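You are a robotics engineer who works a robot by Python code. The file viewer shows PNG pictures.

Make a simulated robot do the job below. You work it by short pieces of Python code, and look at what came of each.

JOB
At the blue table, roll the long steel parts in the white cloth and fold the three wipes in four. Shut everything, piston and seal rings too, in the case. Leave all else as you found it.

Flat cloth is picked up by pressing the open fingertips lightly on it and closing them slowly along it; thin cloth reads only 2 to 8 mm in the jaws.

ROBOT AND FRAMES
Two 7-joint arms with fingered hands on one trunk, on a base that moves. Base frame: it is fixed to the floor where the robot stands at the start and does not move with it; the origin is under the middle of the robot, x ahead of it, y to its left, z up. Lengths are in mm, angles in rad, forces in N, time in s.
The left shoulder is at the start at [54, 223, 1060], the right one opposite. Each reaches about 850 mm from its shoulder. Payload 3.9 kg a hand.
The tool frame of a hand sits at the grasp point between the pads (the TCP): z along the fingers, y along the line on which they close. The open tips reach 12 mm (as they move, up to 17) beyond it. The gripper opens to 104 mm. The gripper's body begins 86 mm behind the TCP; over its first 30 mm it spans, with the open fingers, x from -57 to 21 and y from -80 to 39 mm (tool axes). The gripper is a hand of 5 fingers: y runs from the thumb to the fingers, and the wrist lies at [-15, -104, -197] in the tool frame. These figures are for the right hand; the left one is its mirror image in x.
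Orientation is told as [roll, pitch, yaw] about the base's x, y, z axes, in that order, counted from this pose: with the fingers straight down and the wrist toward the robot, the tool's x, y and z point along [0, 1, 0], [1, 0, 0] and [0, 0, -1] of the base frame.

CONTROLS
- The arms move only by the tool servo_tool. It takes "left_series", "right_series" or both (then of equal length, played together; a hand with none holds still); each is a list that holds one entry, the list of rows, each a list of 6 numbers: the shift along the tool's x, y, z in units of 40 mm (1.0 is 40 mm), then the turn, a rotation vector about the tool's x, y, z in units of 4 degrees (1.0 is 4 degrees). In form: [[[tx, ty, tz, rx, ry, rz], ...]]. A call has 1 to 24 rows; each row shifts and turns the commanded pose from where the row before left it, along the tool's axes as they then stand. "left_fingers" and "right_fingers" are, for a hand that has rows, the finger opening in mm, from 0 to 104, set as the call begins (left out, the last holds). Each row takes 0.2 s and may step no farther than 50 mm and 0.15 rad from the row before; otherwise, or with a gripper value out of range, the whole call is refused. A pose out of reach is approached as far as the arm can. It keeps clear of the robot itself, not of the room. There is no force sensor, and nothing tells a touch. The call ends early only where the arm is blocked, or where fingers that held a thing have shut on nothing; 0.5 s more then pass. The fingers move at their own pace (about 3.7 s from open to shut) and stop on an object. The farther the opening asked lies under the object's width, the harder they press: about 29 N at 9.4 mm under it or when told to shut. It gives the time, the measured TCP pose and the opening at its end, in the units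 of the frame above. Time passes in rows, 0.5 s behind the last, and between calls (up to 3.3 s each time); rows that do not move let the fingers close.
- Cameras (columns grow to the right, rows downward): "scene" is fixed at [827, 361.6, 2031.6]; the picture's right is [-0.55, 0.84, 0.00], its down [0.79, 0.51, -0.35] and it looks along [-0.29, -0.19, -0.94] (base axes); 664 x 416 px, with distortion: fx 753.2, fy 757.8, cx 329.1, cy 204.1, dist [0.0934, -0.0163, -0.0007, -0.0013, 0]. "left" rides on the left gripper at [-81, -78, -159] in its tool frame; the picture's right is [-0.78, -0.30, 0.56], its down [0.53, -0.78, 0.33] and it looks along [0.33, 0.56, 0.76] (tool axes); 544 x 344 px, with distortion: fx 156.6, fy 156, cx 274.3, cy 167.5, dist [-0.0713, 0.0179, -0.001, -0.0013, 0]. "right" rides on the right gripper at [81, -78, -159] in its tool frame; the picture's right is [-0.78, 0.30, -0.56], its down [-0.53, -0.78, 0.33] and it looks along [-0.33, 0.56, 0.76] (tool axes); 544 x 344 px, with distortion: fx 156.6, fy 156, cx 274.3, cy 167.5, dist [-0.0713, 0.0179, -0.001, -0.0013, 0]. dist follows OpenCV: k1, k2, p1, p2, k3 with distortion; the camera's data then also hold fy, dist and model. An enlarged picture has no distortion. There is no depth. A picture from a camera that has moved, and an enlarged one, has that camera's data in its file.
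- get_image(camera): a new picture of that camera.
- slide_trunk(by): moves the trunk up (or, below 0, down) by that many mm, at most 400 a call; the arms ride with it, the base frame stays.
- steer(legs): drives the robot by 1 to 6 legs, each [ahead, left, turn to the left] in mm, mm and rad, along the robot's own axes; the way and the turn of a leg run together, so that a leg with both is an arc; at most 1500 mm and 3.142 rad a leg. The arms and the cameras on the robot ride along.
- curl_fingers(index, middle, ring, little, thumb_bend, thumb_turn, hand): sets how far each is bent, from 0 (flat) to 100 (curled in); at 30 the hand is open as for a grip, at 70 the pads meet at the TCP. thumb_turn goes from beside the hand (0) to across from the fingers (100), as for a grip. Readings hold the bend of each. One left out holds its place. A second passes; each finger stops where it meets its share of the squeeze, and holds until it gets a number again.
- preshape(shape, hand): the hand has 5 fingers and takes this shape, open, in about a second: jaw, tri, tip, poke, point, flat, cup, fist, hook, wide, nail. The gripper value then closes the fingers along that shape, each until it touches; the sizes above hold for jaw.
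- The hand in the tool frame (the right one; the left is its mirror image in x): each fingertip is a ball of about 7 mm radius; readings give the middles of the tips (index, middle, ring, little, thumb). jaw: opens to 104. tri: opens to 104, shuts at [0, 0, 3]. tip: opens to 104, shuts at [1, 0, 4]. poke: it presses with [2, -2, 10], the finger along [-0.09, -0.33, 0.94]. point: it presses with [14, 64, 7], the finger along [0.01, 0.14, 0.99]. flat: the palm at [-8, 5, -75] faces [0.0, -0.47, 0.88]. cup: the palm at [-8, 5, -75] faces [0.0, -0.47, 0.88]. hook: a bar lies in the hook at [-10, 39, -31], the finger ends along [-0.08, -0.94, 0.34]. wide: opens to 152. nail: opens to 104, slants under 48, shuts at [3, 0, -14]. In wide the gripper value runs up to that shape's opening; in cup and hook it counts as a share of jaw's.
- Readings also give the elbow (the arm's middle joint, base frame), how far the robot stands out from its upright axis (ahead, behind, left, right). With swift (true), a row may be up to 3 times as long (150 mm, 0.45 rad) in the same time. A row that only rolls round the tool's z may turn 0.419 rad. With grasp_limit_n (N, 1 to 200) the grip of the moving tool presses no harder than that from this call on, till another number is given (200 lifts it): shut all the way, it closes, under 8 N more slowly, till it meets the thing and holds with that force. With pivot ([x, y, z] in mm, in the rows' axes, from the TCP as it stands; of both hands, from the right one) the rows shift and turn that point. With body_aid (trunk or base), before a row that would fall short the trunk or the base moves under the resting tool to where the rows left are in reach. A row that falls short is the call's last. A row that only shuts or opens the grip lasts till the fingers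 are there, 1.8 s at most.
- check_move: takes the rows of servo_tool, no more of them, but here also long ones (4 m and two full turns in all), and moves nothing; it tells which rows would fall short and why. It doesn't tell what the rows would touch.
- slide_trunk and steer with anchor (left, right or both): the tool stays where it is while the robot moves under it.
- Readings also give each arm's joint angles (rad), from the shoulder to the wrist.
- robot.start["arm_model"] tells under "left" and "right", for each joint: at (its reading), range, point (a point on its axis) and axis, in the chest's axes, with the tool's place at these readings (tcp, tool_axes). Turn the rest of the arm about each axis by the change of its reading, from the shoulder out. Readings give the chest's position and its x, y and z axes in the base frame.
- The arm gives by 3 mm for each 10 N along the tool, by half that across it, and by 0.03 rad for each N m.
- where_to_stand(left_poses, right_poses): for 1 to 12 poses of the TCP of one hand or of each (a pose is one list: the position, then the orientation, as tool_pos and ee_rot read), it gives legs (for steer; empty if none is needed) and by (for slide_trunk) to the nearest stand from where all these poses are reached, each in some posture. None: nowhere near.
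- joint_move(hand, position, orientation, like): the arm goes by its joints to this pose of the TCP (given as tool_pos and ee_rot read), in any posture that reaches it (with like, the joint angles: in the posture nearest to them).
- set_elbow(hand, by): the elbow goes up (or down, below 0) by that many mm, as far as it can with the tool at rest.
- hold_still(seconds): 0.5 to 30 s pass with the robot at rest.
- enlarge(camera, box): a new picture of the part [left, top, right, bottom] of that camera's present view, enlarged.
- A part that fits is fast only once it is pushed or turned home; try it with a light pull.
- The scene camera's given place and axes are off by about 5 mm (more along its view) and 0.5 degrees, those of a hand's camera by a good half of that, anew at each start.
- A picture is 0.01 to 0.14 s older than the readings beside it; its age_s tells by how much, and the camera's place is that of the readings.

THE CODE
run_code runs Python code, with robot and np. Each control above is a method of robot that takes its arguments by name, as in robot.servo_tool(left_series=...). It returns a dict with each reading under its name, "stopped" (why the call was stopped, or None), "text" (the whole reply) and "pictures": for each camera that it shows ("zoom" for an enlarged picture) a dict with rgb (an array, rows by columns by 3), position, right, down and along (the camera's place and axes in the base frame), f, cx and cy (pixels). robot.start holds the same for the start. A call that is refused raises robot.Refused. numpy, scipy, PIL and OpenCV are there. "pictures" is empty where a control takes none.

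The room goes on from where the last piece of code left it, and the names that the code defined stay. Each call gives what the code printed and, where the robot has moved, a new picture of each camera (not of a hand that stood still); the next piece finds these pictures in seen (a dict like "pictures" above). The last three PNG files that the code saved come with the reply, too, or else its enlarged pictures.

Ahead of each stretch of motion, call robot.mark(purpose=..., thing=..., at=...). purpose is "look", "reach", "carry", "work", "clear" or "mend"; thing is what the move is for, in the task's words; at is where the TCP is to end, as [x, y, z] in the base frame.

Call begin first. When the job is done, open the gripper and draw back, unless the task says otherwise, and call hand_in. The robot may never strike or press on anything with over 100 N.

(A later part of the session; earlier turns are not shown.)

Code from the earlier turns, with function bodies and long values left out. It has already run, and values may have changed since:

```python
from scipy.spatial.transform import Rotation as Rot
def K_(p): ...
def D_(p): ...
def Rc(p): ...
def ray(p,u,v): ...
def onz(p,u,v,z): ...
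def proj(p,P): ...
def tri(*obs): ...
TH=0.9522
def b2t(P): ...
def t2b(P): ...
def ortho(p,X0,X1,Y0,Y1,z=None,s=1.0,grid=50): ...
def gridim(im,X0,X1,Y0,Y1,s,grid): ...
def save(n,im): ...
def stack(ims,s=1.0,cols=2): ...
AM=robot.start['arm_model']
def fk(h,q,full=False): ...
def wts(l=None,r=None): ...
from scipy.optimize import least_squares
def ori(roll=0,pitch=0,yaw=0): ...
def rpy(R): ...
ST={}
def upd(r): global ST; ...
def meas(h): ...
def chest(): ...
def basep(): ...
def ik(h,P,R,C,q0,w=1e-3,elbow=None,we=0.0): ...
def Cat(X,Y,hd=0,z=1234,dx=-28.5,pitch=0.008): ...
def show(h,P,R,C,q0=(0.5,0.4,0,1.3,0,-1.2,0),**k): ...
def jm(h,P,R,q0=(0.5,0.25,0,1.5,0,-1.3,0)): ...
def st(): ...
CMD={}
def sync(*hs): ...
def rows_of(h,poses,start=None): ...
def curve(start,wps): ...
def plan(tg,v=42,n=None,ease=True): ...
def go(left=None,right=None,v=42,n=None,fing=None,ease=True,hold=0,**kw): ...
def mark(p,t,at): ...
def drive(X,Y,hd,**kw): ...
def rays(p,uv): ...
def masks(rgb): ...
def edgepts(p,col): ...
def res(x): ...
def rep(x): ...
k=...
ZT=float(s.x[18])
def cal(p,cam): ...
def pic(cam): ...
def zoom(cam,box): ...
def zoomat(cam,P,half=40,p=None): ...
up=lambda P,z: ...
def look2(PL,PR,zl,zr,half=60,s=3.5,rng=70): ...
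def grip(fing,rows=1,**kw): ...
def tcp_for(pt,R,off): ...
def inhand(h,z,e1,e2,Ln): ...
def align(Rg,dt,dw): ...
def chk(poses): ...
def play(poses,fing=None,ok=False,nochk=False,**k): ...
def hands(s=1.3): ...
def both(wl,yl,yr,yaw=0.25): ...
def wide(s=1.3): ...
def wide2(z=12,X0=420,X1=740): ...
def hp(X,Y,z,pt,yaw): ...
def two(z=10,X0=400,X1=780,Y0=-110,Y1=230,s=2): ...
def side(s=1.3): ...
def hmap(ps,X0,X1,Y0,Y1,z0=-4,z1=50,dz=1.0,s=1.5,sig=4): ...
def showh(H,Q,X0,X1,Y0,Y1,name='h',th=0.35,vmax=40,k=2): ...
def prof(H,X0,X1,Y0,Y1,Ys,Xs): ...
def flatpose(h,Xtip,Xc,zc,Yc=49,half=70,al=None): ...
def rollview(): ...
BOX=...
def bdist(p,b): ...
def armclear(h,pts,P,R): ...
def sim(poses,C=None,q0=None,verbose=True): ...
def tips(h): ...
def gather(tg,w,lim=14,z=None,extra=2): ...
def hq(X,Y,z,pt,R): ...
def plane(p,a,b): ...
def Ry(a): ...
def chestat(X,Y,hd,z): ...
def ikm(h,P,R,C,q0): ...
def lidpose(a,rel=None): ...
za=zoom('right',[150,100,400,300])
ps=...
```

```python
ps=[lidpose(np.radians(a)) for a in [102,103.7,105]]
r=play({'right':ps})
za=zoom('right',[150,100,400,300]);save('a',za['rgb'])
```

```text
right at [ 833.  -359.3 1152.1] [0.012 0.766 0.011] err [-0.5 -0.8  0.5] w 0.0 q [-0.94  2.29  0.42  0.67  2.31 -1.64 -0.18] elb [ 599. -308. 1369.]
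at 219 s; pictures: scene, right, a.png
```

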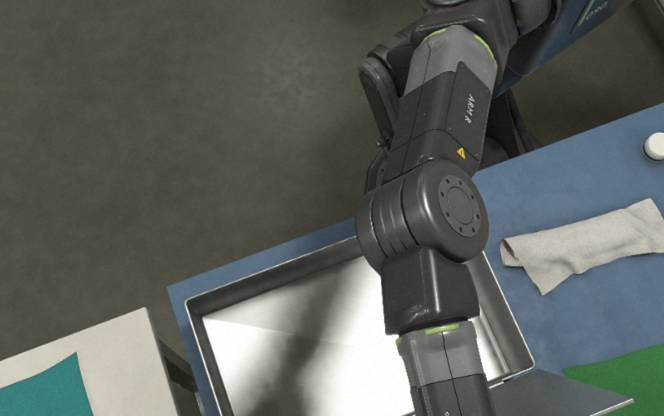

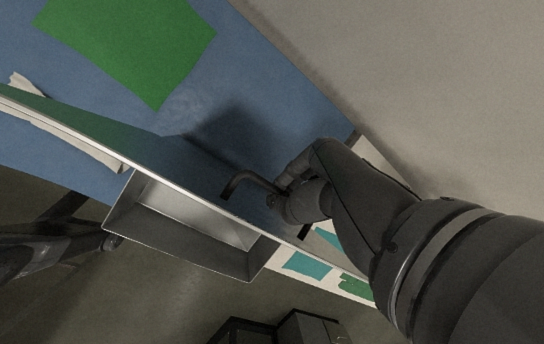

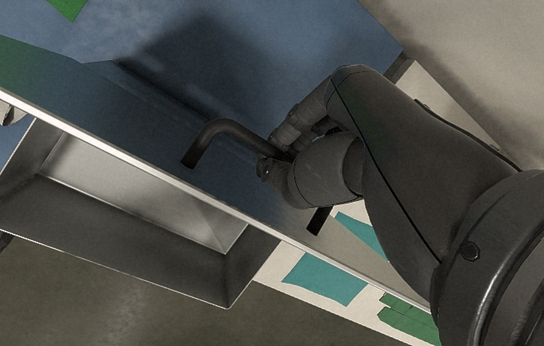

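```python
ps=[lidpose(np.radians(a),rel) for a,rel in [(106.5,-1.11),(108,-1.15),(109,-1.18),(109.5,-1.19)]]
r=play({'right':ps})
za=zoom('right',[150,100,400,300]);save('a',za['rgb'])
```

```text
right at [ 851.1 -359.1 1145.3] [0.014 0.721 0.015] err [ 0.5 -0.6  2.7] w 0.0 q [-1.02  2.31  0.45  0.58  2.33 -1.62 -0.21] elb [ 609. -299. 1358.]
at 221 s; pictures: scene, right, a.png
```

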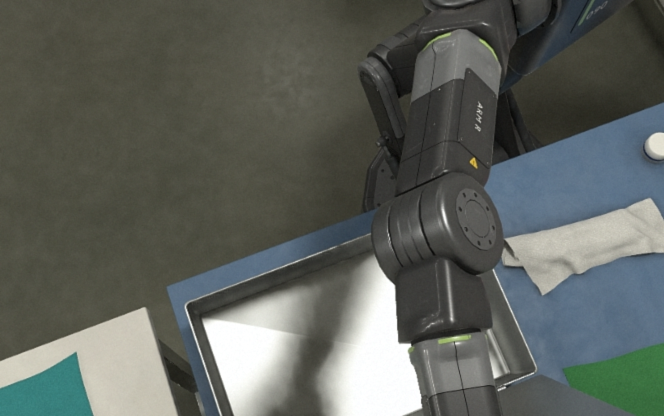

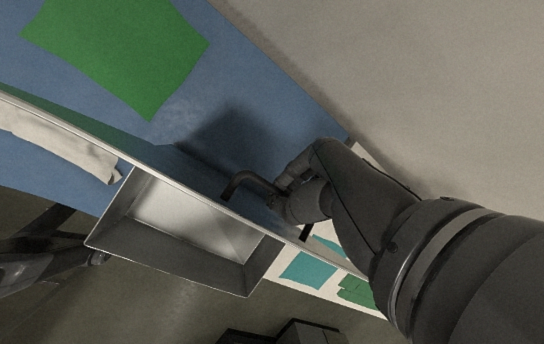

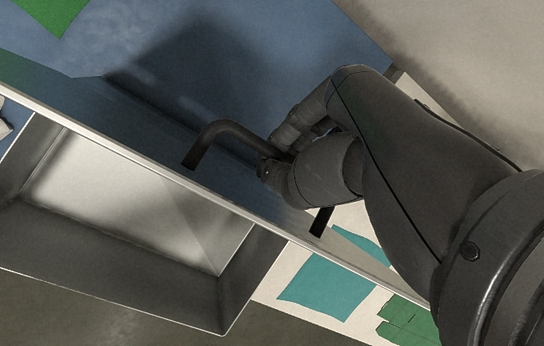

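```python
p=pic('scene')
a=zoom('scene',[150,270,280,350]);b=zoom('scene',[470,320,600,400])
save('a',np.hstack([a['rgb'],b['rgb']]))
for P in [(463,-582,940),(463,-142,940),(730,-142,940),(730,-582,940)]:
    print(P,proj(p,t2b(P)))
```

```text
(463, -582, 940) [[183.343 295.471]]
(463, -142, 940) [[456.573 194.573]]
(730, -142, 940) [[534.621 359.751]]
(730, -582, 940) [[240.796 478.804]]
at 221 s; pictures: a.png
```

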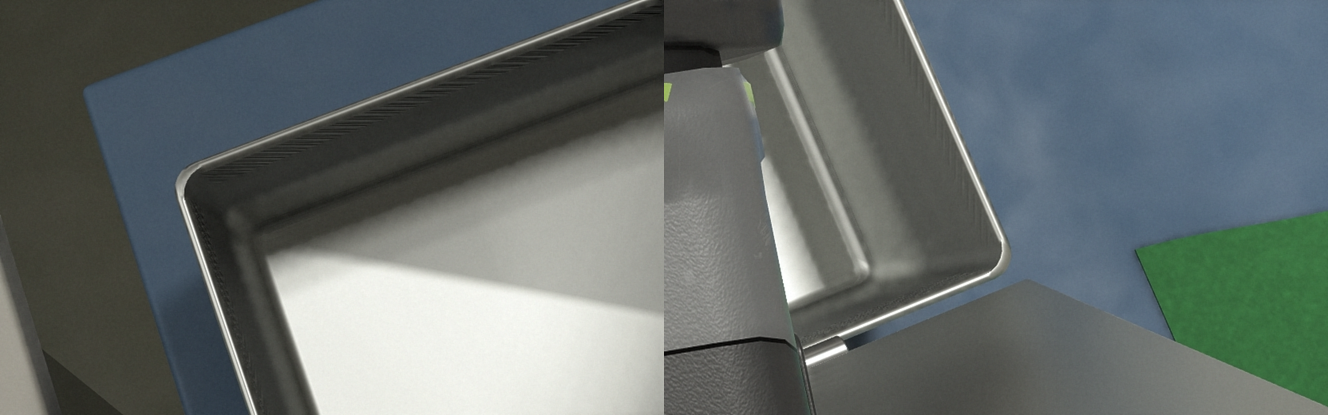

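```python
mark('mend','case lid',lidpose(np.radians(104.3))[0])
ps=[lidpose(np.radians(a),rel) for a,rel in [(108.3,-1.16),(106.8,-1.12),(105.4,-1.09),(104.6,-1.07),(104.3,-1.065)]]
r=play({'right':ps})
a=zoom('scene',[150,270,280,350]);b=zoom('scene',[470,320,600,400])
save('a',np.hstack([a['rgb'],b['rgb']]))
```

```text
right at [ 829.9 -359.1 1152.9] [0.017 0.754 0.015] err [-1.  -0.6  0.1] w 0.0 q [-0.91  2.27  0.42  0.72  2.29 -1.63 -0.15] elb [ 592. -314. 1372.]
at 222 s; pictures: scene, right, a.png
```

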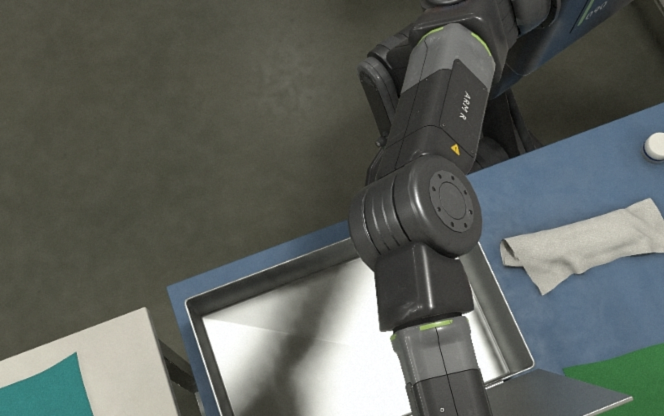

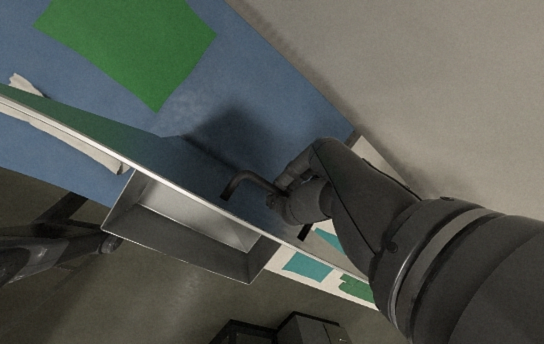

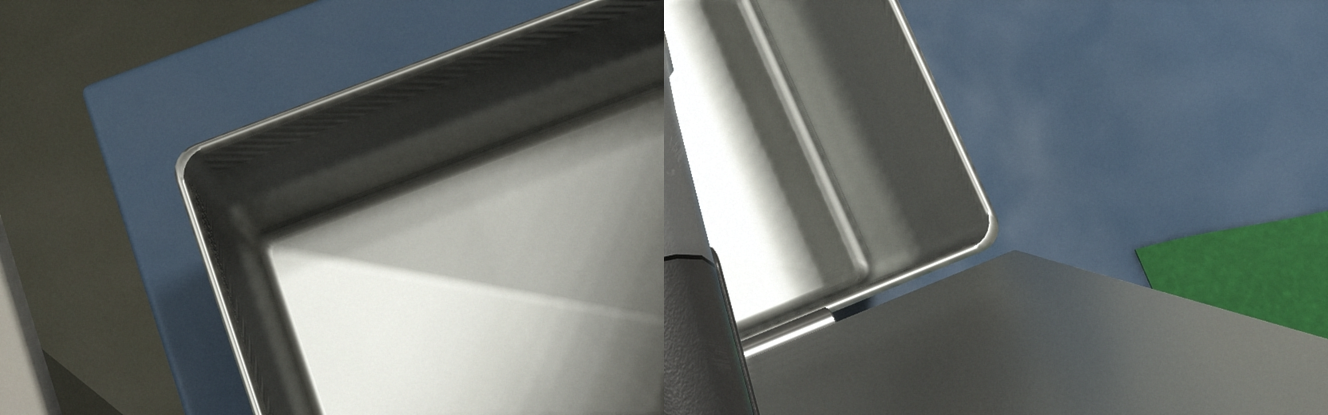

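```python
mark('clear','case lid',lidpose(np.radians(102))[0])
ps=[lidpose(np.radians(a)) for a in [103,102.2,102.0]]
r=play({'right':ps})
r=grip({'right':28},rows=1)
a=zoom('scene',[150,270,280,350]);b=zoom('scene',[470,320,600,400])
za=zoom('right',[150,100,400,300])
z=zoom('scene',[480,180,664,310])
save('a',np.hstack([a['rgb'],b['rgb']]));save('b',za['rgb']);save('c',ortho(z,480,700,-120,240,z=ZT+12,s=3,grid=20))
```

```text
right at [ 820.5 -358.9 1155.9] [0.014 0.73  0.013] err [-1.7 -0.4 -0.6] w 0.0 q [-0.81  2.23  0.39  0.84  2.24 -1.59 -0.1 ] elb [ 574. -329. 1382.]
right at [ 822.3 -359.1 1156.5] [ 0.002  0.726 -0.001] err [ 0.2 -0.6 -0. ] w 28.4 q [-0.8   2.22  0.38  0.85  2.24 -1.58 -0.09] elb [ 573. -330. 1383.]
at 225 s; pictures: scene, right, a.png, b.png, c.png
```

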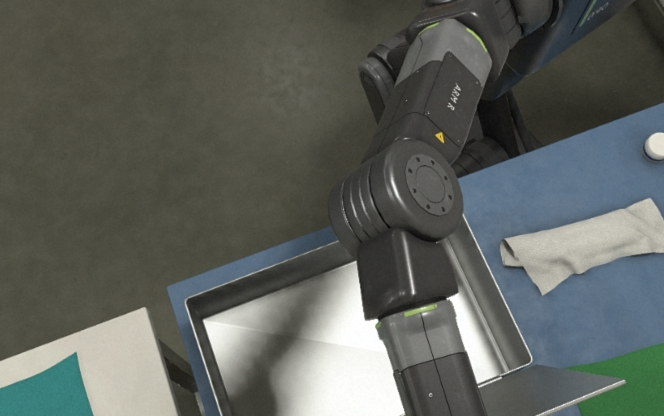

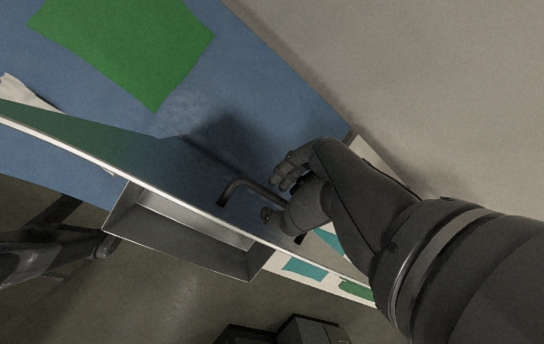

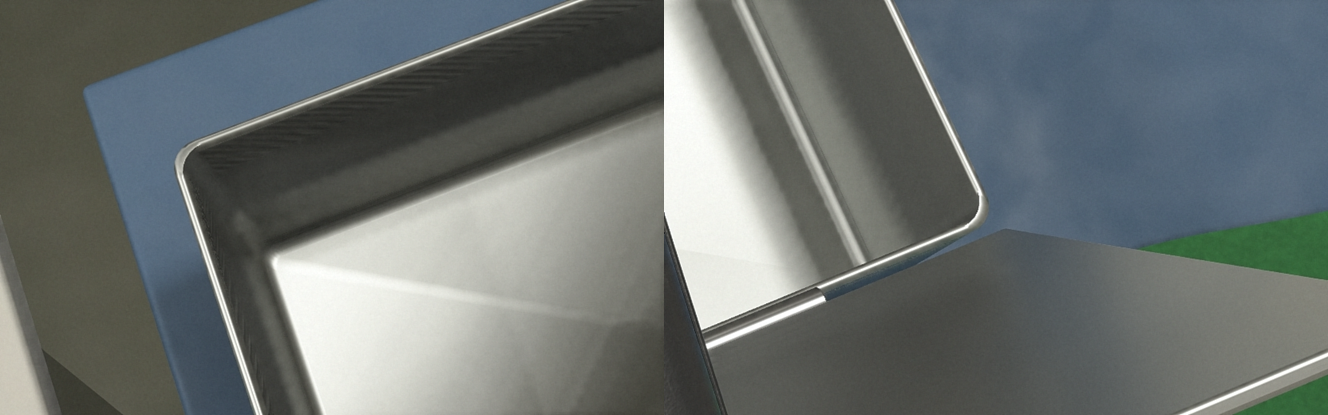

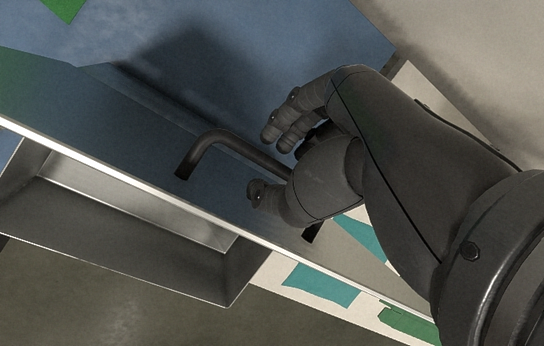

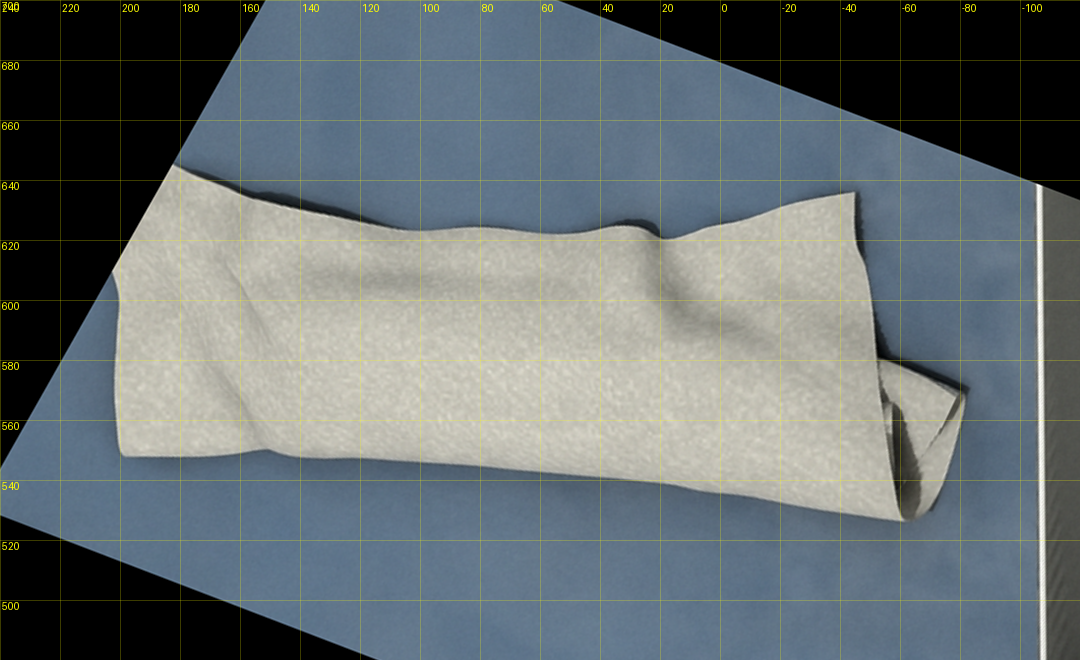

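```python
LIDREST=100
W1=[([831,-359,1183],ori(0,.69,0)),([828,-350,1225],ori(0,.57,0))]
W2=[([765,-285,1268],ori(0,.42,0)),([665,-160,1205],ori(0,.28,-.02)),([595,-10,1020],ori(0,.1,-.04)),([573,60,868],ori(0,0,-.05))]
p=plan({'right':W1+W2},v=46)
sim(p);chk(p)
k=next(i for i,q in enumerate(p['right']) if q[0][2]>1235)+1
print(k,len(p['right']),[np.round(q[0]) for q in p['right'][:8]])
```

```text
right q [-1.15  2.57  0.5   2.48  0.54 -0.98  2.53] elb [ 651. -224. 1350.] ikerr 98.1 {}
Traceback (most recent call last):
  File "code113", line 5, in <module>
    sim(p);chk(p)
           ~~~^^^
  File "code47", line 6, in chk
    if 'fall short' in c['text'] or 'every row is in reach' not in c['text']: raise RuntimeError(c['text'])
                                                                              ^^^^^^^^^^^^^^^^^^^^^^^^^^^^^
RuntimeError: right hand would fall short: row 12, 13, 14, 15, 16, 17, 18, 19 (row 12: joint 4 at its end (1 is at the shoulder); short by 37.0 mm and 0.035 rad; another posture of the arm reaches the last pose; with body_aid the robot looks for a place from which the rows are in reach)
right fingertips at the last pose, as now bent (base frame): [[291.0, 521.0, 864.0], [305.0, 511.0, 864.0], [319.0, 501.0, 868.0], [332.0, 494.0, 880.0], [270.0, 484.0, 865.0]]
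at 225 s; pictures: scene
```

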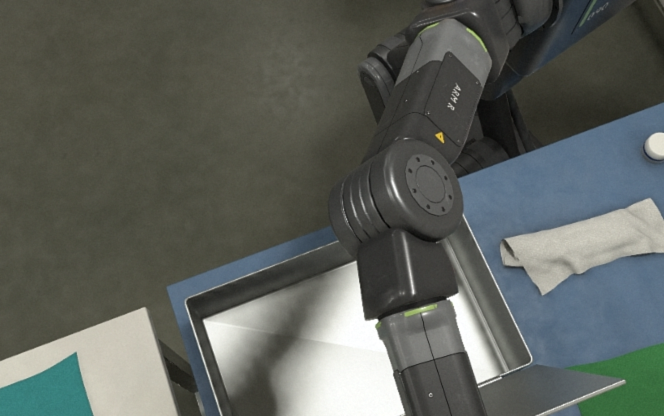

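```python
print(BOX)
q,e,pts=ik('right',*CMD['right'],chest(),np.array(ST['right_joint angles']))
print(np.round(pts))
for j in robot.start['arm_model']['right']['joints'] if 'joints' in robot.start['arm_model']['right'] else []: print(j['range'])
```

```text
{'case': ([460, -585, 790], [732, -140, 941]), 'handle': ([488, -430, 940], [508, -300, 982]), 'wallL': ([-900, 888, 0], [1300, 1300, 2500]), 'wallB': ([1108, -2000, 0], [1400, 1300, 2500]), 'table': ([393, -605, 760], [1108, 875, 800])}
[[ 333.  -63. 1254.]
 [ 352. -130. 1253.]
 [ 414. -193. 1295.]
 [ 574. -333. 1383.]
 [ 670. -357. 1388.]
 [ 875. -374. 1374.]
 [ 870. -374. 1319.]]
at 225 s; pictures: none, as the robot has not moved
```

```python
print(np.round(AM['right']['range'],2))
BOX['lid']=([733,-585,935],[790,-140,1210])
T={'roll':('right',[573,60,813],ori(0,0,-.05)),'rollup':('right',[600,-60,1000],ori(0,.3,0)),'case1':('right',[600,-430,820],ori(0,.45,0)),
'case2':('right',[630,-230,825],ori(0,.75,0)),'case3':('right',[630,-500,825],ori(0,.75,0)),'casehi':('right',[520,-230,1110],ori(0,.3,0)),'piston':('right',[480,262,820],ori(0,0,.7)),'ring':('right',[578,370,795],ori(0,0,.8)),
'gR':('right',[902,-30,810],ori(0,0,0)),'gL':('left',[902,165,810],ori(0,0,0))}
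q0={'right':np.array([-0.6,0.7,0.7,1.7,-0.6,-1.0,-0.3]),'left':np.array(ST['left_joint angles'])}
for B in [(230,150,0),(250,130,0),(200,120,0)]:
  for zc in [1254,1170]:
    C=chestat(*B,zc);s=''
    for k,(h,P,R) in T.items():
        q,e,pts=ik(h,P,R,C,q0[h],w=2e-3);s+=f' {k}:{e:.0f}/{q[3]:.1f}'
    print(B,zc,s)
```

```text
[[-1.15  2.97]
 [-0.4   2.57]
 [-2.57  2.57]
 [ 0.03  2.51]
 [-2.86  2.86]
 [-2.01  2.01]
 [-3.    3.  ]]
(230, 150, 0) 1254  roll:0/2.1 rollup:0/2.2 case1:0/1.2 case2:0/1.3 case3:20/0.1 casehi:0/2.3 piston:0/1.9 ring:0/1.3 gR:0/0.7 gL:4/0.1
(230, 150, 0) 1170  roll:0/2.3 rollup:0/2.2 case1:0/1.4 case2:0/1.5 case3:0/0.2 casehi:0/2.2 piston:0/2.1 ring:0/1.6 gR:0/1.0 gL:0/0.8
(250, 130, 0) 1254  roll:0/2.1 rollup:0/2.3 case1:0/1.3 case2:0/1.5 case3:2/0.1 casehi:0/2.4 piston:0/1.9 ring:0/1.3 gR:0/0.9 gL:0/0.6
(250, 130, 0) 1170  roll:0/2.3 rollup:0/2.3 case1:0/1.5 case2:0/1.6 case3:0/0.7 casehi:0/2.3 piston:0/2.1 ring:0/1.5 gR:0/1.2 gL:0/1.0
(200, 120, 0) 1254  roll:0/2.0 rollup:0/2.1 case1:0/1.2 case2:0/1.2 case3:21/0.1 casehi:0/2.2 piston:0/1.8 ring:0/1.1 gR:5/0.1 gL:19/0.1
(200, 120, 0) 1170  roll:0/2.2 rollup:0/2.1 case1:0/1.4 case2:0/1.4 case3:0/0.1 casehi:0/2.2 piston:0/2.0 ring:0/1.3 gR:0/0.8 gL:0/0.5
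at 225 s; pictures: none, as the robot has not moved
```

```python
W=W1+[([805,-250,1255],ori(0,.47,0.03)),([765,-70,1215],ori(0,.36,.13)),([715,70,1100],ori(0,.25,.22))]
p=plan({'right':W},v=46)
sim(p);chk(p)
print([np.round(q[0]) for q in p['right']])
mark('clear','case lid',W[-1][0])
r=play(p)
```

```text
right q [-0.84  2.57  0.91  2.04  1.62 -1.05  1.4 ] elb [ 608. -231. 1431.] ikerr 0.0 {'lid': 65}
[array([ 831., -359., 1181.]), array([ 829., -352., 1221.]), array([ 823., -329., 1239.]), array([ 813., -287., 1251.]), array([ 804., -245., 1255.]), array([ 796., -207., 1252.]), array([ 788., -168., 1245.]), array([ 780., -130., 1235.]), array([ 771.,  -93., 1223.]), array([ 762.,  -59., 1211.]), array([ 752.,  -27., 1193.]), array([ 742.,    3., 1171.]), array([ 731.,   32., 1144.]), array([ 720.,   58., 1114.]), array([ 715.,   70., 1100.])]
right at [ 715.    70.2 1099.7] [0.002 0.25  0.219] err [-0.   0.2 -0.3] w 28.4 q [-0.87  2.53  0.94  2.04  1.59 -1.08  1.4 ] elb [ 609. -235. 1424.]
at 229 s; pictures: scene, right
```

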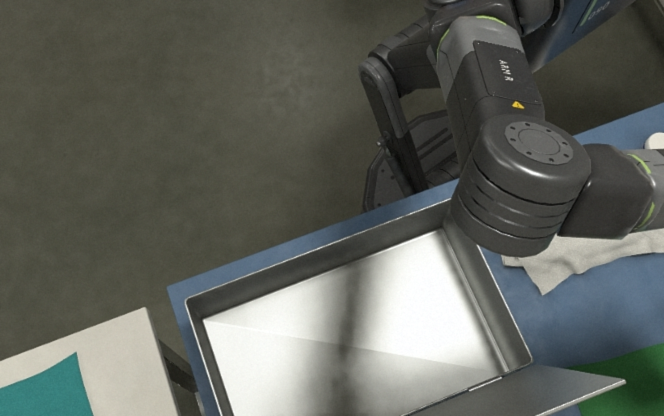

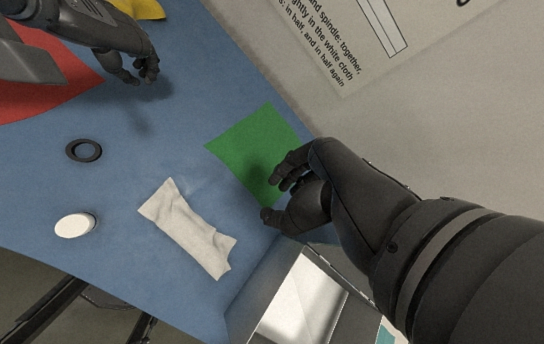

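```python
mark('reach','rolled white cloth',[654,-12,1100])
drive(240,120,0)
W=[([600,35,960],ori(0,.1,-.05)),([573,60,862],ori(0,0,-.05))]
p=plan({'right':W},v=44);sim(p)
try: chk(p);print('ok')
except Exception as e: print(e)
print(ikm('right',*W[-1],chest(),np.array([-0.2,0.9,0.3,2.0,0.5,-0.8,0.3])))
```

```text
left [770.1 269.5 911.6] [ 0.     0.005 -0.446] w 6.2 q [ 0.79  0.63 -0.89  1.66  0.77 -1.13  0.34] elb [ 452.  523. 1070.]
right [ 655.8  -13.3 1098.9] [ 0.004  0.251 -0.05 ] w 28.4 q [-0.87  2.53  0.94  2.04  1.59 -1.08  1.4 ] elb [ 471. -279. 1424.]
base [235.701 117.567  -0.001] chest [ 213.  117. 1254.] out [590.0, 320.0, 480.0, 470.0] t 230.8 stopped None
right q [-1.15  2.57  0.55  2.34  0.46 -0.78  2.29] elb [ 516. -277. 1350.] ikerr 109.2 {}
right hand would fall short: row 3, 4, 5, 6, 7 (row 3: joint 1, 2 at its end (1 is at the shoulder); short by 22.0 mm and 0.017 rad; another posture of the arm reaches the last pose; with body_aid the robot looks for a place from which the rows are in reach)
right fingertips at the last pose, as now bent (base frame): [[290.0, 520.0, 858.0], [304.0, 510.0, 858.0], [318.0, 501.0, 862.0], [331.0, 493.0, 874.0], [269.0, 483.0, 859.0]]
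(array([-0.056,  0.046, -0.628,  2.17 , -0.39 , -1.566,  0.577]), np.float64(0.0022905872438689035), array([[ 252.173,  -38.352, 1253.687],
       [ 252.281, -107.853, 1253.417],
       [ 246.267, -112.048, 1155.454],
       [ 248.446, -110.231,  925.234],
       [ 324.08 ,  -54.881,  956.376],
       [ 467.882,   50.185, 1059.307],
       [ 500.963,   48.57 , 1015.376]]), array([1.095, 0.447, 1.937, 0.344, 2.472, 0.441, 2.425]))
at 231 s; pictures: scene, right, left
```

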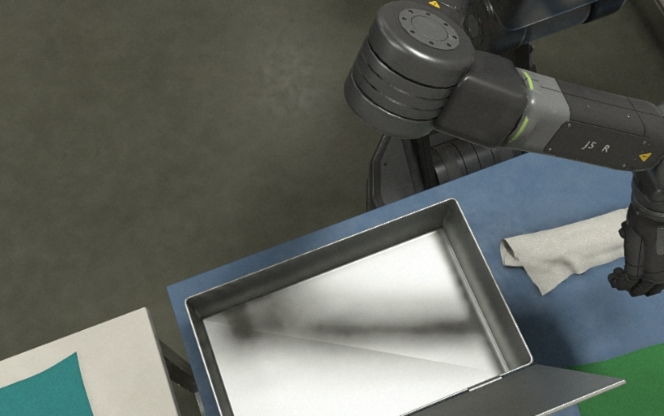

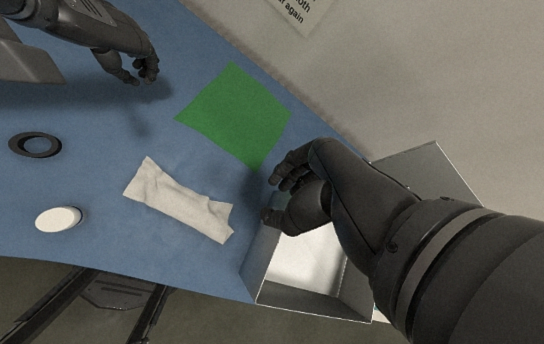

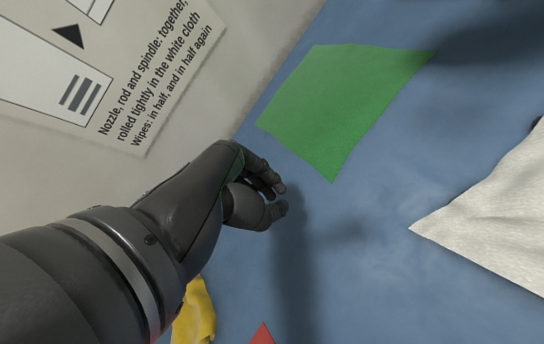

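```python
Pt,Rt=[578,58,890],ori(0,0.02,-.05)
qa=np.array(ST['right_joint angles'])
for el in [(330,-330,1080),(330,-360,1150)]:
    q,e,pts=ik('right',Pt,Rt,chest(),np.array([-0.2,0.9,0.3,2.0,0.5,-0.8,0.3]),elbow=np.array(el),we=0.01)
    print(q.round(2),round(e,2),pts[3].round())
    c,A=chest();out=[]
    for t in np.linspace(0,1,9):
        P,R,pp=fk('right',qa+(q-qa)*t,True);P=c+A@P;pp=c+pp@A.T
        out.append((P.round(),min(armclear('right',pp,P,A@R).values())))
    print(out)
    if el[2]==1080: qT=q
```

```text
[ 0.61  0.48 -1.23  2.21  0.13 -1.78  1.33] 0.02 [ 429. -241. 1011.]
[(array([ 655.,  -15., 1099.]), 88), (array([ 677., -175., 1105.]), 25), (array([ 647., -297., 1082.]), 57), (array([ 599., -357., 1024.]), 82), (array([ 563., -351.,  949.]), 46), (array([ 552., -286.,  883.]), 3), (array([ 561., -183.,  848.]), -31), (array([575., -62., 852.]), 24), (array([578.,  58., 890.]), -1)]
[ 0.79  0.52 -1.42  2.21  0.24 -1.75  1.51] 0.03 [ 464. -252. 1048.]
[(array([ 655.,  -15., 1099.]), 88), (array([ 676., -178., 1107.]), 26), (array([ 644., -299., 1084.]), 60), (array([ 596., -355., 1025.]), 79), (array([ 563., -342.,  950.]), 45), (array([ 556., -271.,  886.]), 6), (array([ 566., -166.,  854.]), -25), (array([578., -50., 859.]), 34), (array([578.,  58., 890.]), 7)]
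at 231 s; pictures: none, as the robot has not moved
```

```python
mark('reach','rolled white cloth',[573,60,862])
r=upd(robot.set_elbow(hand='right',by=-270));sync();st()
W=[([598,38,960],ori(0,.1,-.05)),([573,60,862],ori(0,0,-.05))]
p=plan({'right':W},v=44);sim(p)
try: chk(p);print('ok')
except Exception as e: print(e)
```

```text
left [768.5 270.4 912.2] [-0.     0.003 -0.444] w 6.2 q [ 0.79  0.64 -0.89  1.66  0.76 -1.13  0.34] elb [ 451.  524. 1070.]
right [ 654.1  -12.5 1099.8] [ 0.002  0.25  -0.05 ] w 28.4 q [-1.13  2.43  1.26  2.04  1.46 -1.33  1.39] elb [ 488. -304. 1358.]
base [235.561 117.59   -0.001] chest [ 211.  118. 1253.] out [590.0, 320.0, 480.0, 490.0] t 231.8 stopped None
right q [-1.15  2.57  0.55  2.34  0.47 -0.78  2.29] elb [ 515. -276. 1351.] ikerr 108.6 {}
right hand would fall short: row 3, 4, 5, 6, 7 (row 3: joint 1, 2 at its end (1 is at the shoulder); short by 23.0 mm and 0.017 rad; another posture of the arm reaches the last pose; with body_aid the robot looks for a place from which the rows are in reach)
right fingertips at the last pose, as now bent (base frame): [[291.0, 521.0, 858.0], [305.0, 511.0, 858.0], [319.0, 502.0, 862.0], [332.0, 494.0, 874.0], [270.0, 484.0, 859.0]]
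at 232 s; pictures: scene
```

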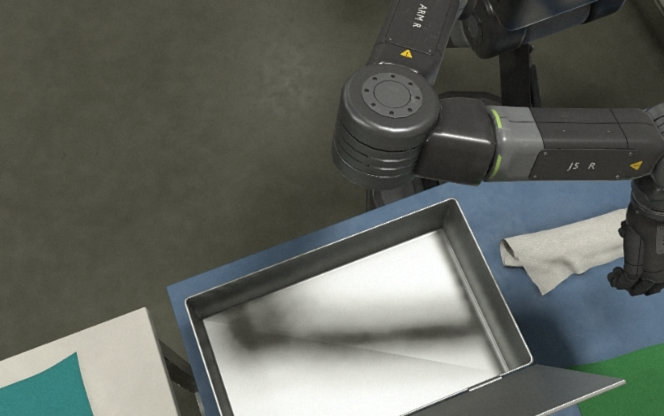

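```python
qa=np.array(ST['right_joint angles']);c,A=chest();P0=CMD['right'][0]
def jpath(q,n=13):
    dev=0;cl=999;zmin=9999;L=0;Pp=None;pp_=[]
    for t in np.linspace(0,1,n):
        P,R,pp=fk('right',qa+(q-qa)*t,True);P=c+A@P;pp=c+pp@A.T
        d=armclear('right',pp,P,A@R);d['tip']=min(bdist(P,b) for b in BOX.values())-45
        cl=min(cl,min(d.values()));pp_.append(P)
    pp_=np.array(pp_);u=pp_[-1]-pp_[0];s=np.clip((pp_-pp_[0])@u/(u@u),0,1)
    dev=np.linalg.norm(pp_-pp_[0]-s[:,None]*u,axis=1).max();L=np.linalg.norm(np.diff(pp_,axis=0),axis=1).sum()
    return dev,cl,pp_[:,2].min(),L,pp_
res=[]
for Pt in [(560,-150,1030),(540,-200,1050),(570,-100,1020),(580,-60,1020),(560,-150,1070)]:
  for pt in [0,0.2]:
    for q1 in [-0.4,0,0.4,0.8]:
        lo,hi=np.array(AM['right']['range']).T;Rt=ori(0,pt,-0.05);Pc=A.T@(np.array(Pt)-c);Rcx=A.T@Rt
        def f(q):
            p,a=fk('right',q);return np.r_[p-Pc,200*Rot.from_matrix(a@Rcx.T).as_rotvec(),20*(q[0]-q1)]
        s=least_squares(f,np.array([q1,0.8,-0.6,2.2,0.6,-1.5,1.0]),bounds=(lo+.03,hi-.03))
        if np.linalg.norm(s.fun)>1: continue
        dev,cl,zm,L,pp_=jpath(s.x)
        print(Pt,pt,s.x.round(2),'dev',round(dev),'cl',round(cl),'zmin',round(zm),'L',round(L))
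```

```text
(560, -150, 1030) 0.2 [ 0.4   0.91 -0.21  2.45  0.93 -1.93  0.87] dev 173 cl 31 zmin 1026 L 534
(560, -150, 1030) 0.2 [ 0.8   1.27 -0.76  2.45  1.08 -1.57  1.1 ] dev 165 cl 30 zmin 1030 L 500
(540, -200, 1050) 0.2 [-0.4   1.56  0.46  2.46  1.24 -1.35  0.98] dev 63 cl 47 zmin 1050 L 277
(540, -200, 1050) 0.2 [ 0.    1.53  0.07  2.46  1.23 -1.39  0.96] dev 86 cl 42 zmin 1050 L 329
(540, -200, 1050) 0.2 [ 0.8   1.58 -0.75  2.46  1.24 -1.34  0.98] dev 124 cl 31 zmin 1050 L 431
(570, -100, 1020) 0.2 [ 0.8   1.   -0.78  2.44  0.95 -1.78  1.17] dev 219 cl 27 zmin 1013 L 581
(580, -60, 1020) 0.2 [ 0.8   0.79 -0.77  2.39  0.85 -1.94  1.18] dev 268 cl 12 zmin 998 L 658
(560, -150, 1070) 0.2 [ 0.8   1.19 -0.56  2.45  1.19 -1.75  1.06] dev 151 cl 32 zmin 1068 L 482
at 232 s; pictures: none, as the robot has not moved
```

```python
best=[]
for Pt in [(570,-190,1030),(580,-170,1020),(560,-180,1010)]:
  for pt in [0.15,0.25]:
    for q1 in [0.0,0.3,0.6]:
        Rt=ori(0,pt,-0.05);Pc=A.T@(np.array(Pt)-c);Rcx=A.T@Rt
        def f(q):
            p,a=fk('right',q);return np.r_[p-Pc,200*Rot.from_matrix(a@Rcx.T).as_rotvec(),20*(q[0]-q1)]
        s=least_squares(f,np.array([q1,0.8,-0.6,2.2,0.6,-1.5,1.0]),bounds=(lo+.03,hi-.03))
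        if np.linalg.norm(s.fun)>1: continue
        dev,cl,zm,L,pp_=jpath(s.x)
        print(Pt,pt,s.x.round(2),'dev',round(dev),'cl',round(cl),'zmin',round(zm),'L',round(L),'maxX',pp_[:,0].max().round(),'elb',(c+A@fk('right',s.x,True)[2][3]).round())
```

```text
(570, -190, 1030) 0.15 [ 0.3   1.28 -0.22  2.41  1.04 -1.54  0.91] dev 122 cl 28 zmin 1030 L 431 maxX 662.0 elb [ 299. -419. 1164.]
(570, -190, 1030) 0.15 [ 0.6   1.43 -0.6   2.41  1.08 -1.38  0.99] dev 129 cl 26 zmin 1030 L 444 maxX 662.0 elb [ 298. -430. 1214.]
(570, -190, 1030) 0.25 [ 0.32  0.87 -0.02  2.34  0.94 -1.98  0.67] dev 158 cl 26 zmin 1030 L 539 maxX 665.0 elb [ 337. -356. 1057.]
(570, -190, 1030) 0.25 [ 0.6   1.32 -0.53  2.34  1.16 -1.54  0.92] dev 136 cl 26 zmin 1030 L 466 maxX 663.0 elb [ 316. -422. 1188.]
(580, -170, 1020) 0.15 [ 0.3   0.92 -0.13  2.4   0.86 -1.83  0.76] dev 165 cl 26 zmin 1019 L 530 maxX 664.0 elb [ 329. -365. 1066.]
(580, -170, 1020) 0.15 [ 0.6   1.28 -0.59  2.4   1.   -1.5   1.01] dev 152 cl 25 zmin 1020 L 484 maxX 664.0 elb [ 324. -418. 1176.]
(580, -170, 1020) 0.25 [ 0.6   1.18 -0.52  2.33  1.08 -1.64  0.93] dev 161 cl 25 zmin 1020 L 508 maxX 664.0 elb [ 341. -406. 1152.]
(560, -180, 1010) 0.15 [ 0.3   1.32 -0.34  2.45  0.98 -1.46  0.99] dev 135 cl 24 zmin 1010 L 440 maxX 661.0 elb [ 295. -423. 1175.]
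(560, -180, 1010) 0.15 [ 0.6   1.43 -0.69  2.45  1.   -1.35  1.06] dev 146 cl 24 zmin 1010 L 462 maxX 662.0 elb [ 298. -429. 1212.]
(560, -180, 1010) 0.25 [ 0.3   1.11 -0.21  2.38  1.01 -1.72  0.85] dev 150 cl 24 zmin 1010 L 489 maxX 662.0 elb [ 314. -398. 1115.]
(560, -180, 1010) 0.25 [ 0.6   1.34 -0.62  2.38  1.1  -1.48  0.98] dev 151 cl 24 zmin 1010 L 478 maxX 662.0 elb [ 314. -423. 1190.]
at 232 s; pictures: none, as the robot has not moved
```

```python
mark('reach','rolled white cloth',[573,60,862])
r=upd(robot.joint_move(hand='right',position=[float(x) for x in t2b([570,-190,1030])],orientation=[0,0.15,float(-0.05+TH)],like=[0.3,1.28,-0.22,2.41,1.04,-1.54,0.91]));sync();st()
W=[([585,-50,985],ori(0,.07,-.05)),([576,45,915],ori(0,.01,-.05)),([573,60,862],ori(0,0,-.05))]
p=plan({'right':W},v=44);sim(p)
try: chk(p);print('ok')
except Exception as e: print(e)
```

```text
left [768.2 269.8 912.3] [ 0.002  0.003 -0.446] w 6.2 q [ 0.79  0.63 -0.89  1.66  0.76 -1.13  0.34] elb [ 452.  523. 1071.]
right [ 570.  -191.1 1030.1] [-0.004  0.152 -0.046] w 28.4 q [ 0.29  1.28 -0.22  2.41  1.04 -1.53  0.9 ] elb [ 297. -417. 1167.]
base [235.561 117.59   -0.001] chest [ 210.  117. 1254.] out [590.0, 320.0, 480.0, 610.0] t 235.1 stopped None
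right q [ 0.46  0.45 -1.18  2.16 -0.01 -1.71  1.26] elb [ 392. -234.  986.] ikerr 0.0 {'case': -1, 'handle': 12}
ok
at 235 s; pictures: scene, right
```

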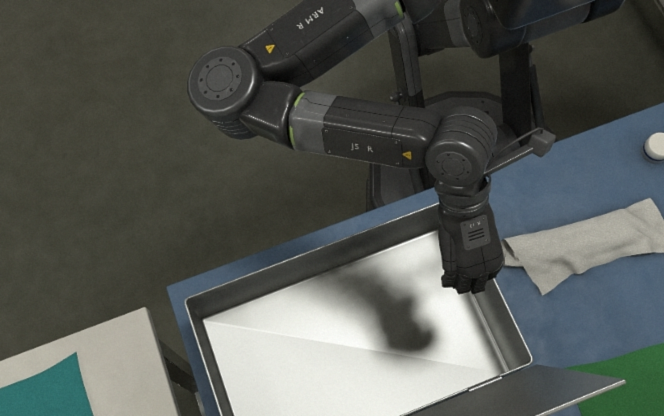

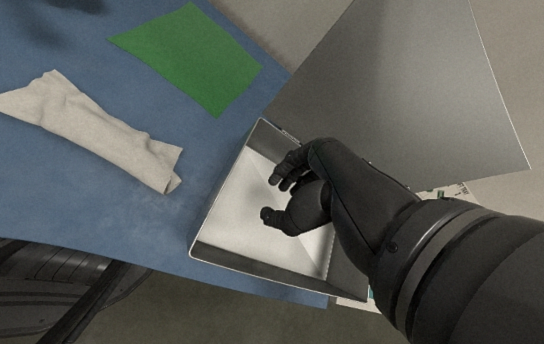

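```python
W=[([583,-50,992],ori(0,.07,-.05)),([575,52,925],ori(0,.01,-.05))]
go(right=W,v=44,fing={'right':76})
sim(plan({'right':[([573,60,813],ori(0,0,-.05))]}))
```

```text
right at [576.2  53.6 926.2] [ 0.003  0.012 -0.057] err [1.2 1.6 1.2] w 77.0 q [ 0.57  0.44 -1.1   2.29  0.13 -1.89  1.23] elb [ 420. -229. 1003.]
right q [ 0.43  0.48 -1.24  2.05 -0.07 -1.56  1.32] elb [ 380. -239.  983.] ikerr 0.0 {'case': -2, 'handle': 24, 'table': 71}
at 237 s; pictures: scene, right
```

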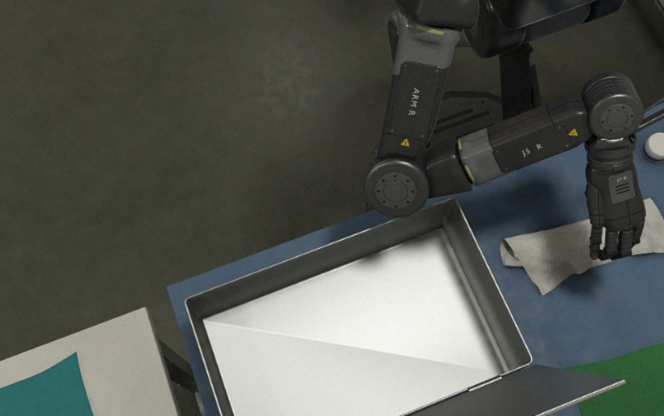

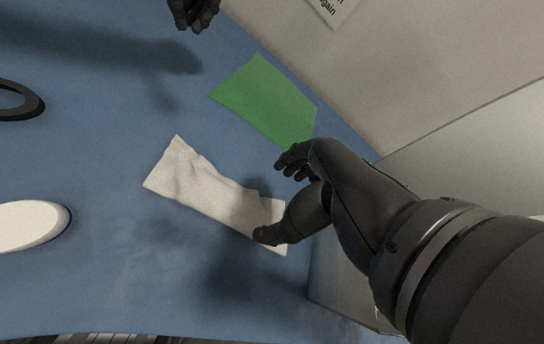

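```python
r=upd(robot.set_elbow(hand='right',by=95));sync();st()
p=plan({'right':[([573,60,850],ori(0,0,-.05))]});sim(p)
sim(plan({'right':[([573,60,813],ori(0,0,-.05))]}))
```

```text
left [769.  271.1 911.9] [-0.     0.003 -0.444] w 6.2 q [ 0.79  0.63 -0.89  1.66  0.76 -1.13  0.34] elb [ 452.  523. 1070.]
right [576.7  54.2 925.7] [ 0.003  0.01  -0.057] w 77.0 q [ 1.    0.55 -1.52  2.29  0.39 -1.78  1.65] elb [ 494. -257. 1097.]
base [235.561 117.59   -0.001] chest [ 211.  119. 1254.] out [590.0, 320.0, 480.0, 440.0] t 238.4 stopped None
right q [ 0.89  0.52 -1.65  2.14  0.2  -1.63  1.69] elb [ 478. -252. 1066.] ikerr 0.0 {'case': 47, 'handle': 19}
right q [ 0.84  0.52 -1.69  2.05  0.14 -1.55  1.71] elb [ 469. -250. 1054.] ikerr 0.0 {'case': 35, 'handle': 12, 'table': 71}
at 238 s; pictures: scene
```

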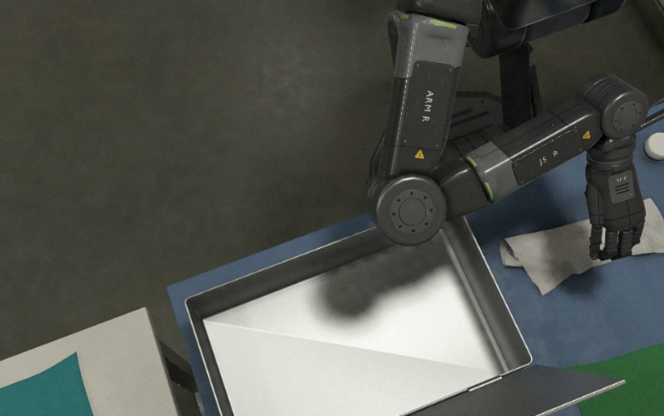

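```python
HB=BOX.pop('handle')
go(right=[([573,60,845],ori(0,0,-.05))],v=35)
print(tips('right'))
z=zoomat('scene',[573,60,820],45);zr=zoom('right',[130,90,370,290])
save('a',z['rgb']);save('b',zr['rgb'])
save('c',ortho(zr,480,700,-120,240,z=ZT+12,s=3,grid=20))
```

```text
right at [572.2  59.8 844.9] [ 0.     0.005 -0.048] err [-0.8 -0.2 -0.1] w 77.0 q [ 0.89  0.53 -1.66  2.14  0.2  -1.62  1.69] elb [ 476. -253. 1067.]
[[617.2  63.3 840.7]
 [616.9  47.1 840.5]
 [617.1  30.4 844.8]
 [617.5  15.2 858.8]
 [525.4  62.3 841.3]]
at 240 s; pictures: scene, right, a.png, b.png, c.png
```

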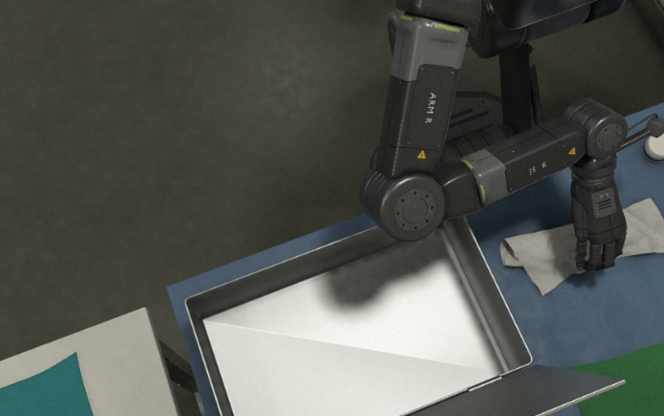

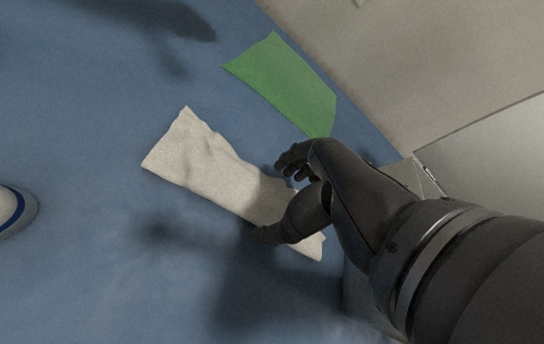

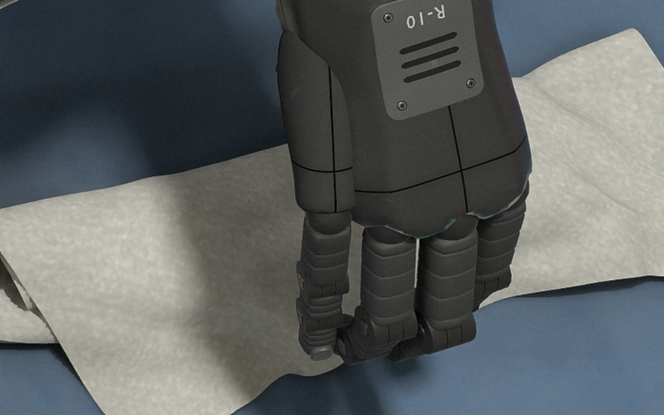

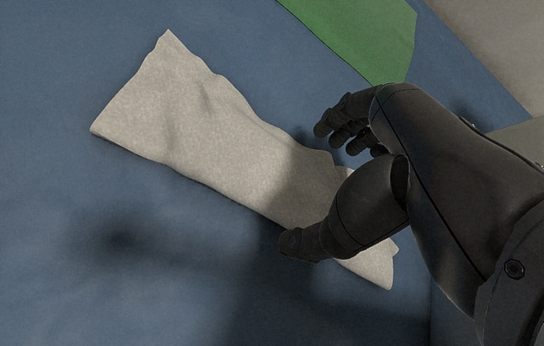

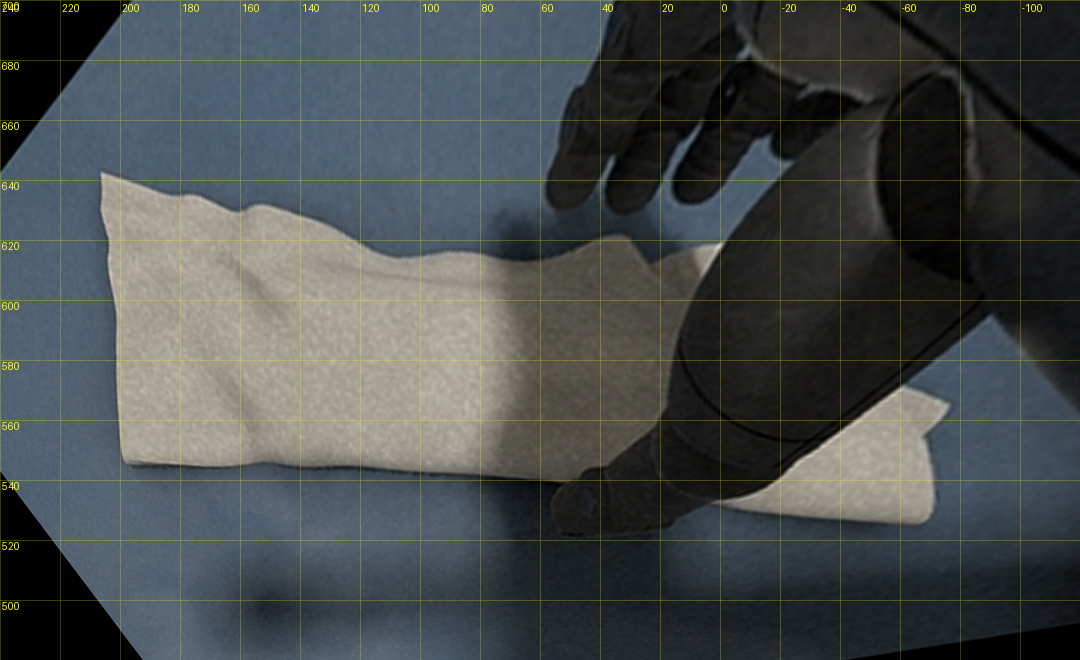

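```python
mark('reach','rolled white cloth',[572,61,812.5])
go(right=[([572,61,812.5],ori(0,0,-.05))],v=20)
r=grip({'right':0},rows=1,grasp_limit_n=13)
print(tips('right'))
z=zoomat('scene',[573,60,820],45);zr=zoom('right',[130,90,370,290])
save('a',z['rgb']);save('b',zr['rgb'])
```

```text
right at [571.3  60.8 812.7] [-0.     0.005 -0.046] err [-0.7 -0.2  0.2] w 77.0 q [ 0.83  0.52 -1.68  2.06  0.14 -1.55  1.7 ] elb [ 466. -250. 1054.]
right at [572.1  60.6 814.2] [ 0.002  0.002 -0.048] err [ 0.1 -0.4  1.7] w 18.1 q [ 0.84  0.52 -1.68  2.06  0.14 -1.55  1.7 ] elb [ 466. -250. 1055.]
[[580.6  66.  809.4]
 [577.5  48.5 810.8]
 [576.5  33.  814.8]
 [572.9  17.6 825.6]
 [539.7  63.2 811.2]]
at 245 s; pictures: scene, right, a.png, b.png
```

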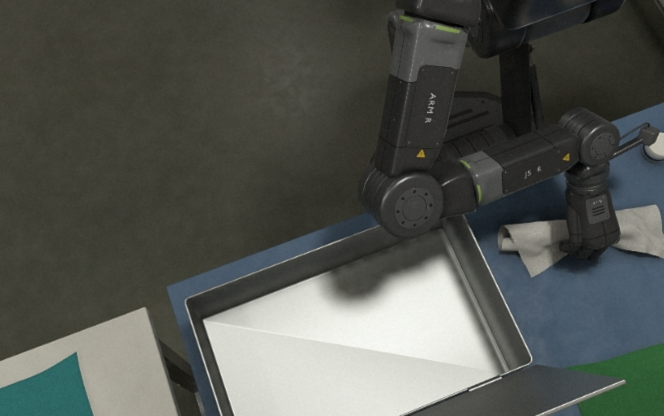

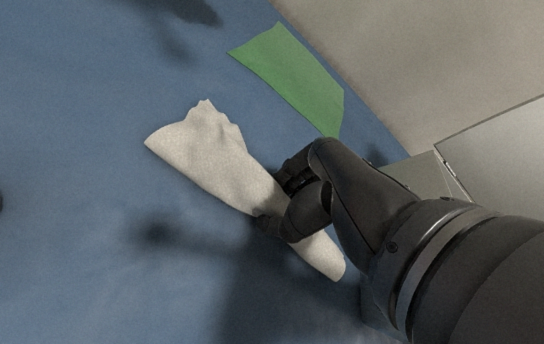

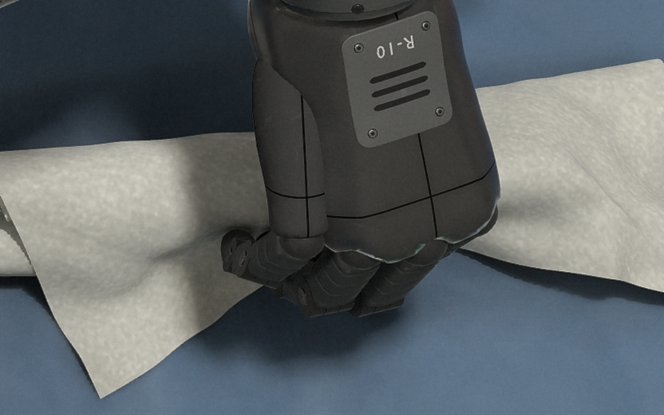

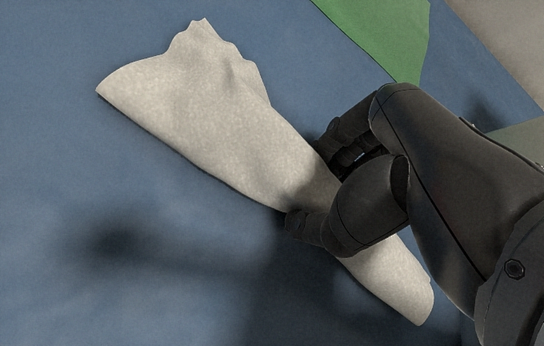

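```python
mark('carry','rolled white cloth',[590,-430,830])
go(right=[([572,61,862],ori(0,0,-.05))],v=14)
print(tips('right'))
z=zoomat('scene',[573,60,860],55);zr=zoom('right',[130,90,370,290]);pl=pic('left')
save('a',z['rgb']);save('b',zr['rgb']);save('c',zoom('left',[360,120,544,300])['rgb'])
```

```text
right at [572.   60.2 862.2] [ 0.     0.003 -0.048] err [ 0.  -0.8  0.2] w 3.2 q [ 0.9   0.53 -1.63  2.18  0.23 -1.66  1.68] elb [ 478. -253. 1071.]
[[575.4  64.1 858.3]
 [571.1  48.5 858. ]
 [573.   33.5 863.1]
 [571.9  16.8 874.4]
 [547.4  62.  858.6]]
at 247 s; pictures: scene, right, a.png, b.png, c.png
```

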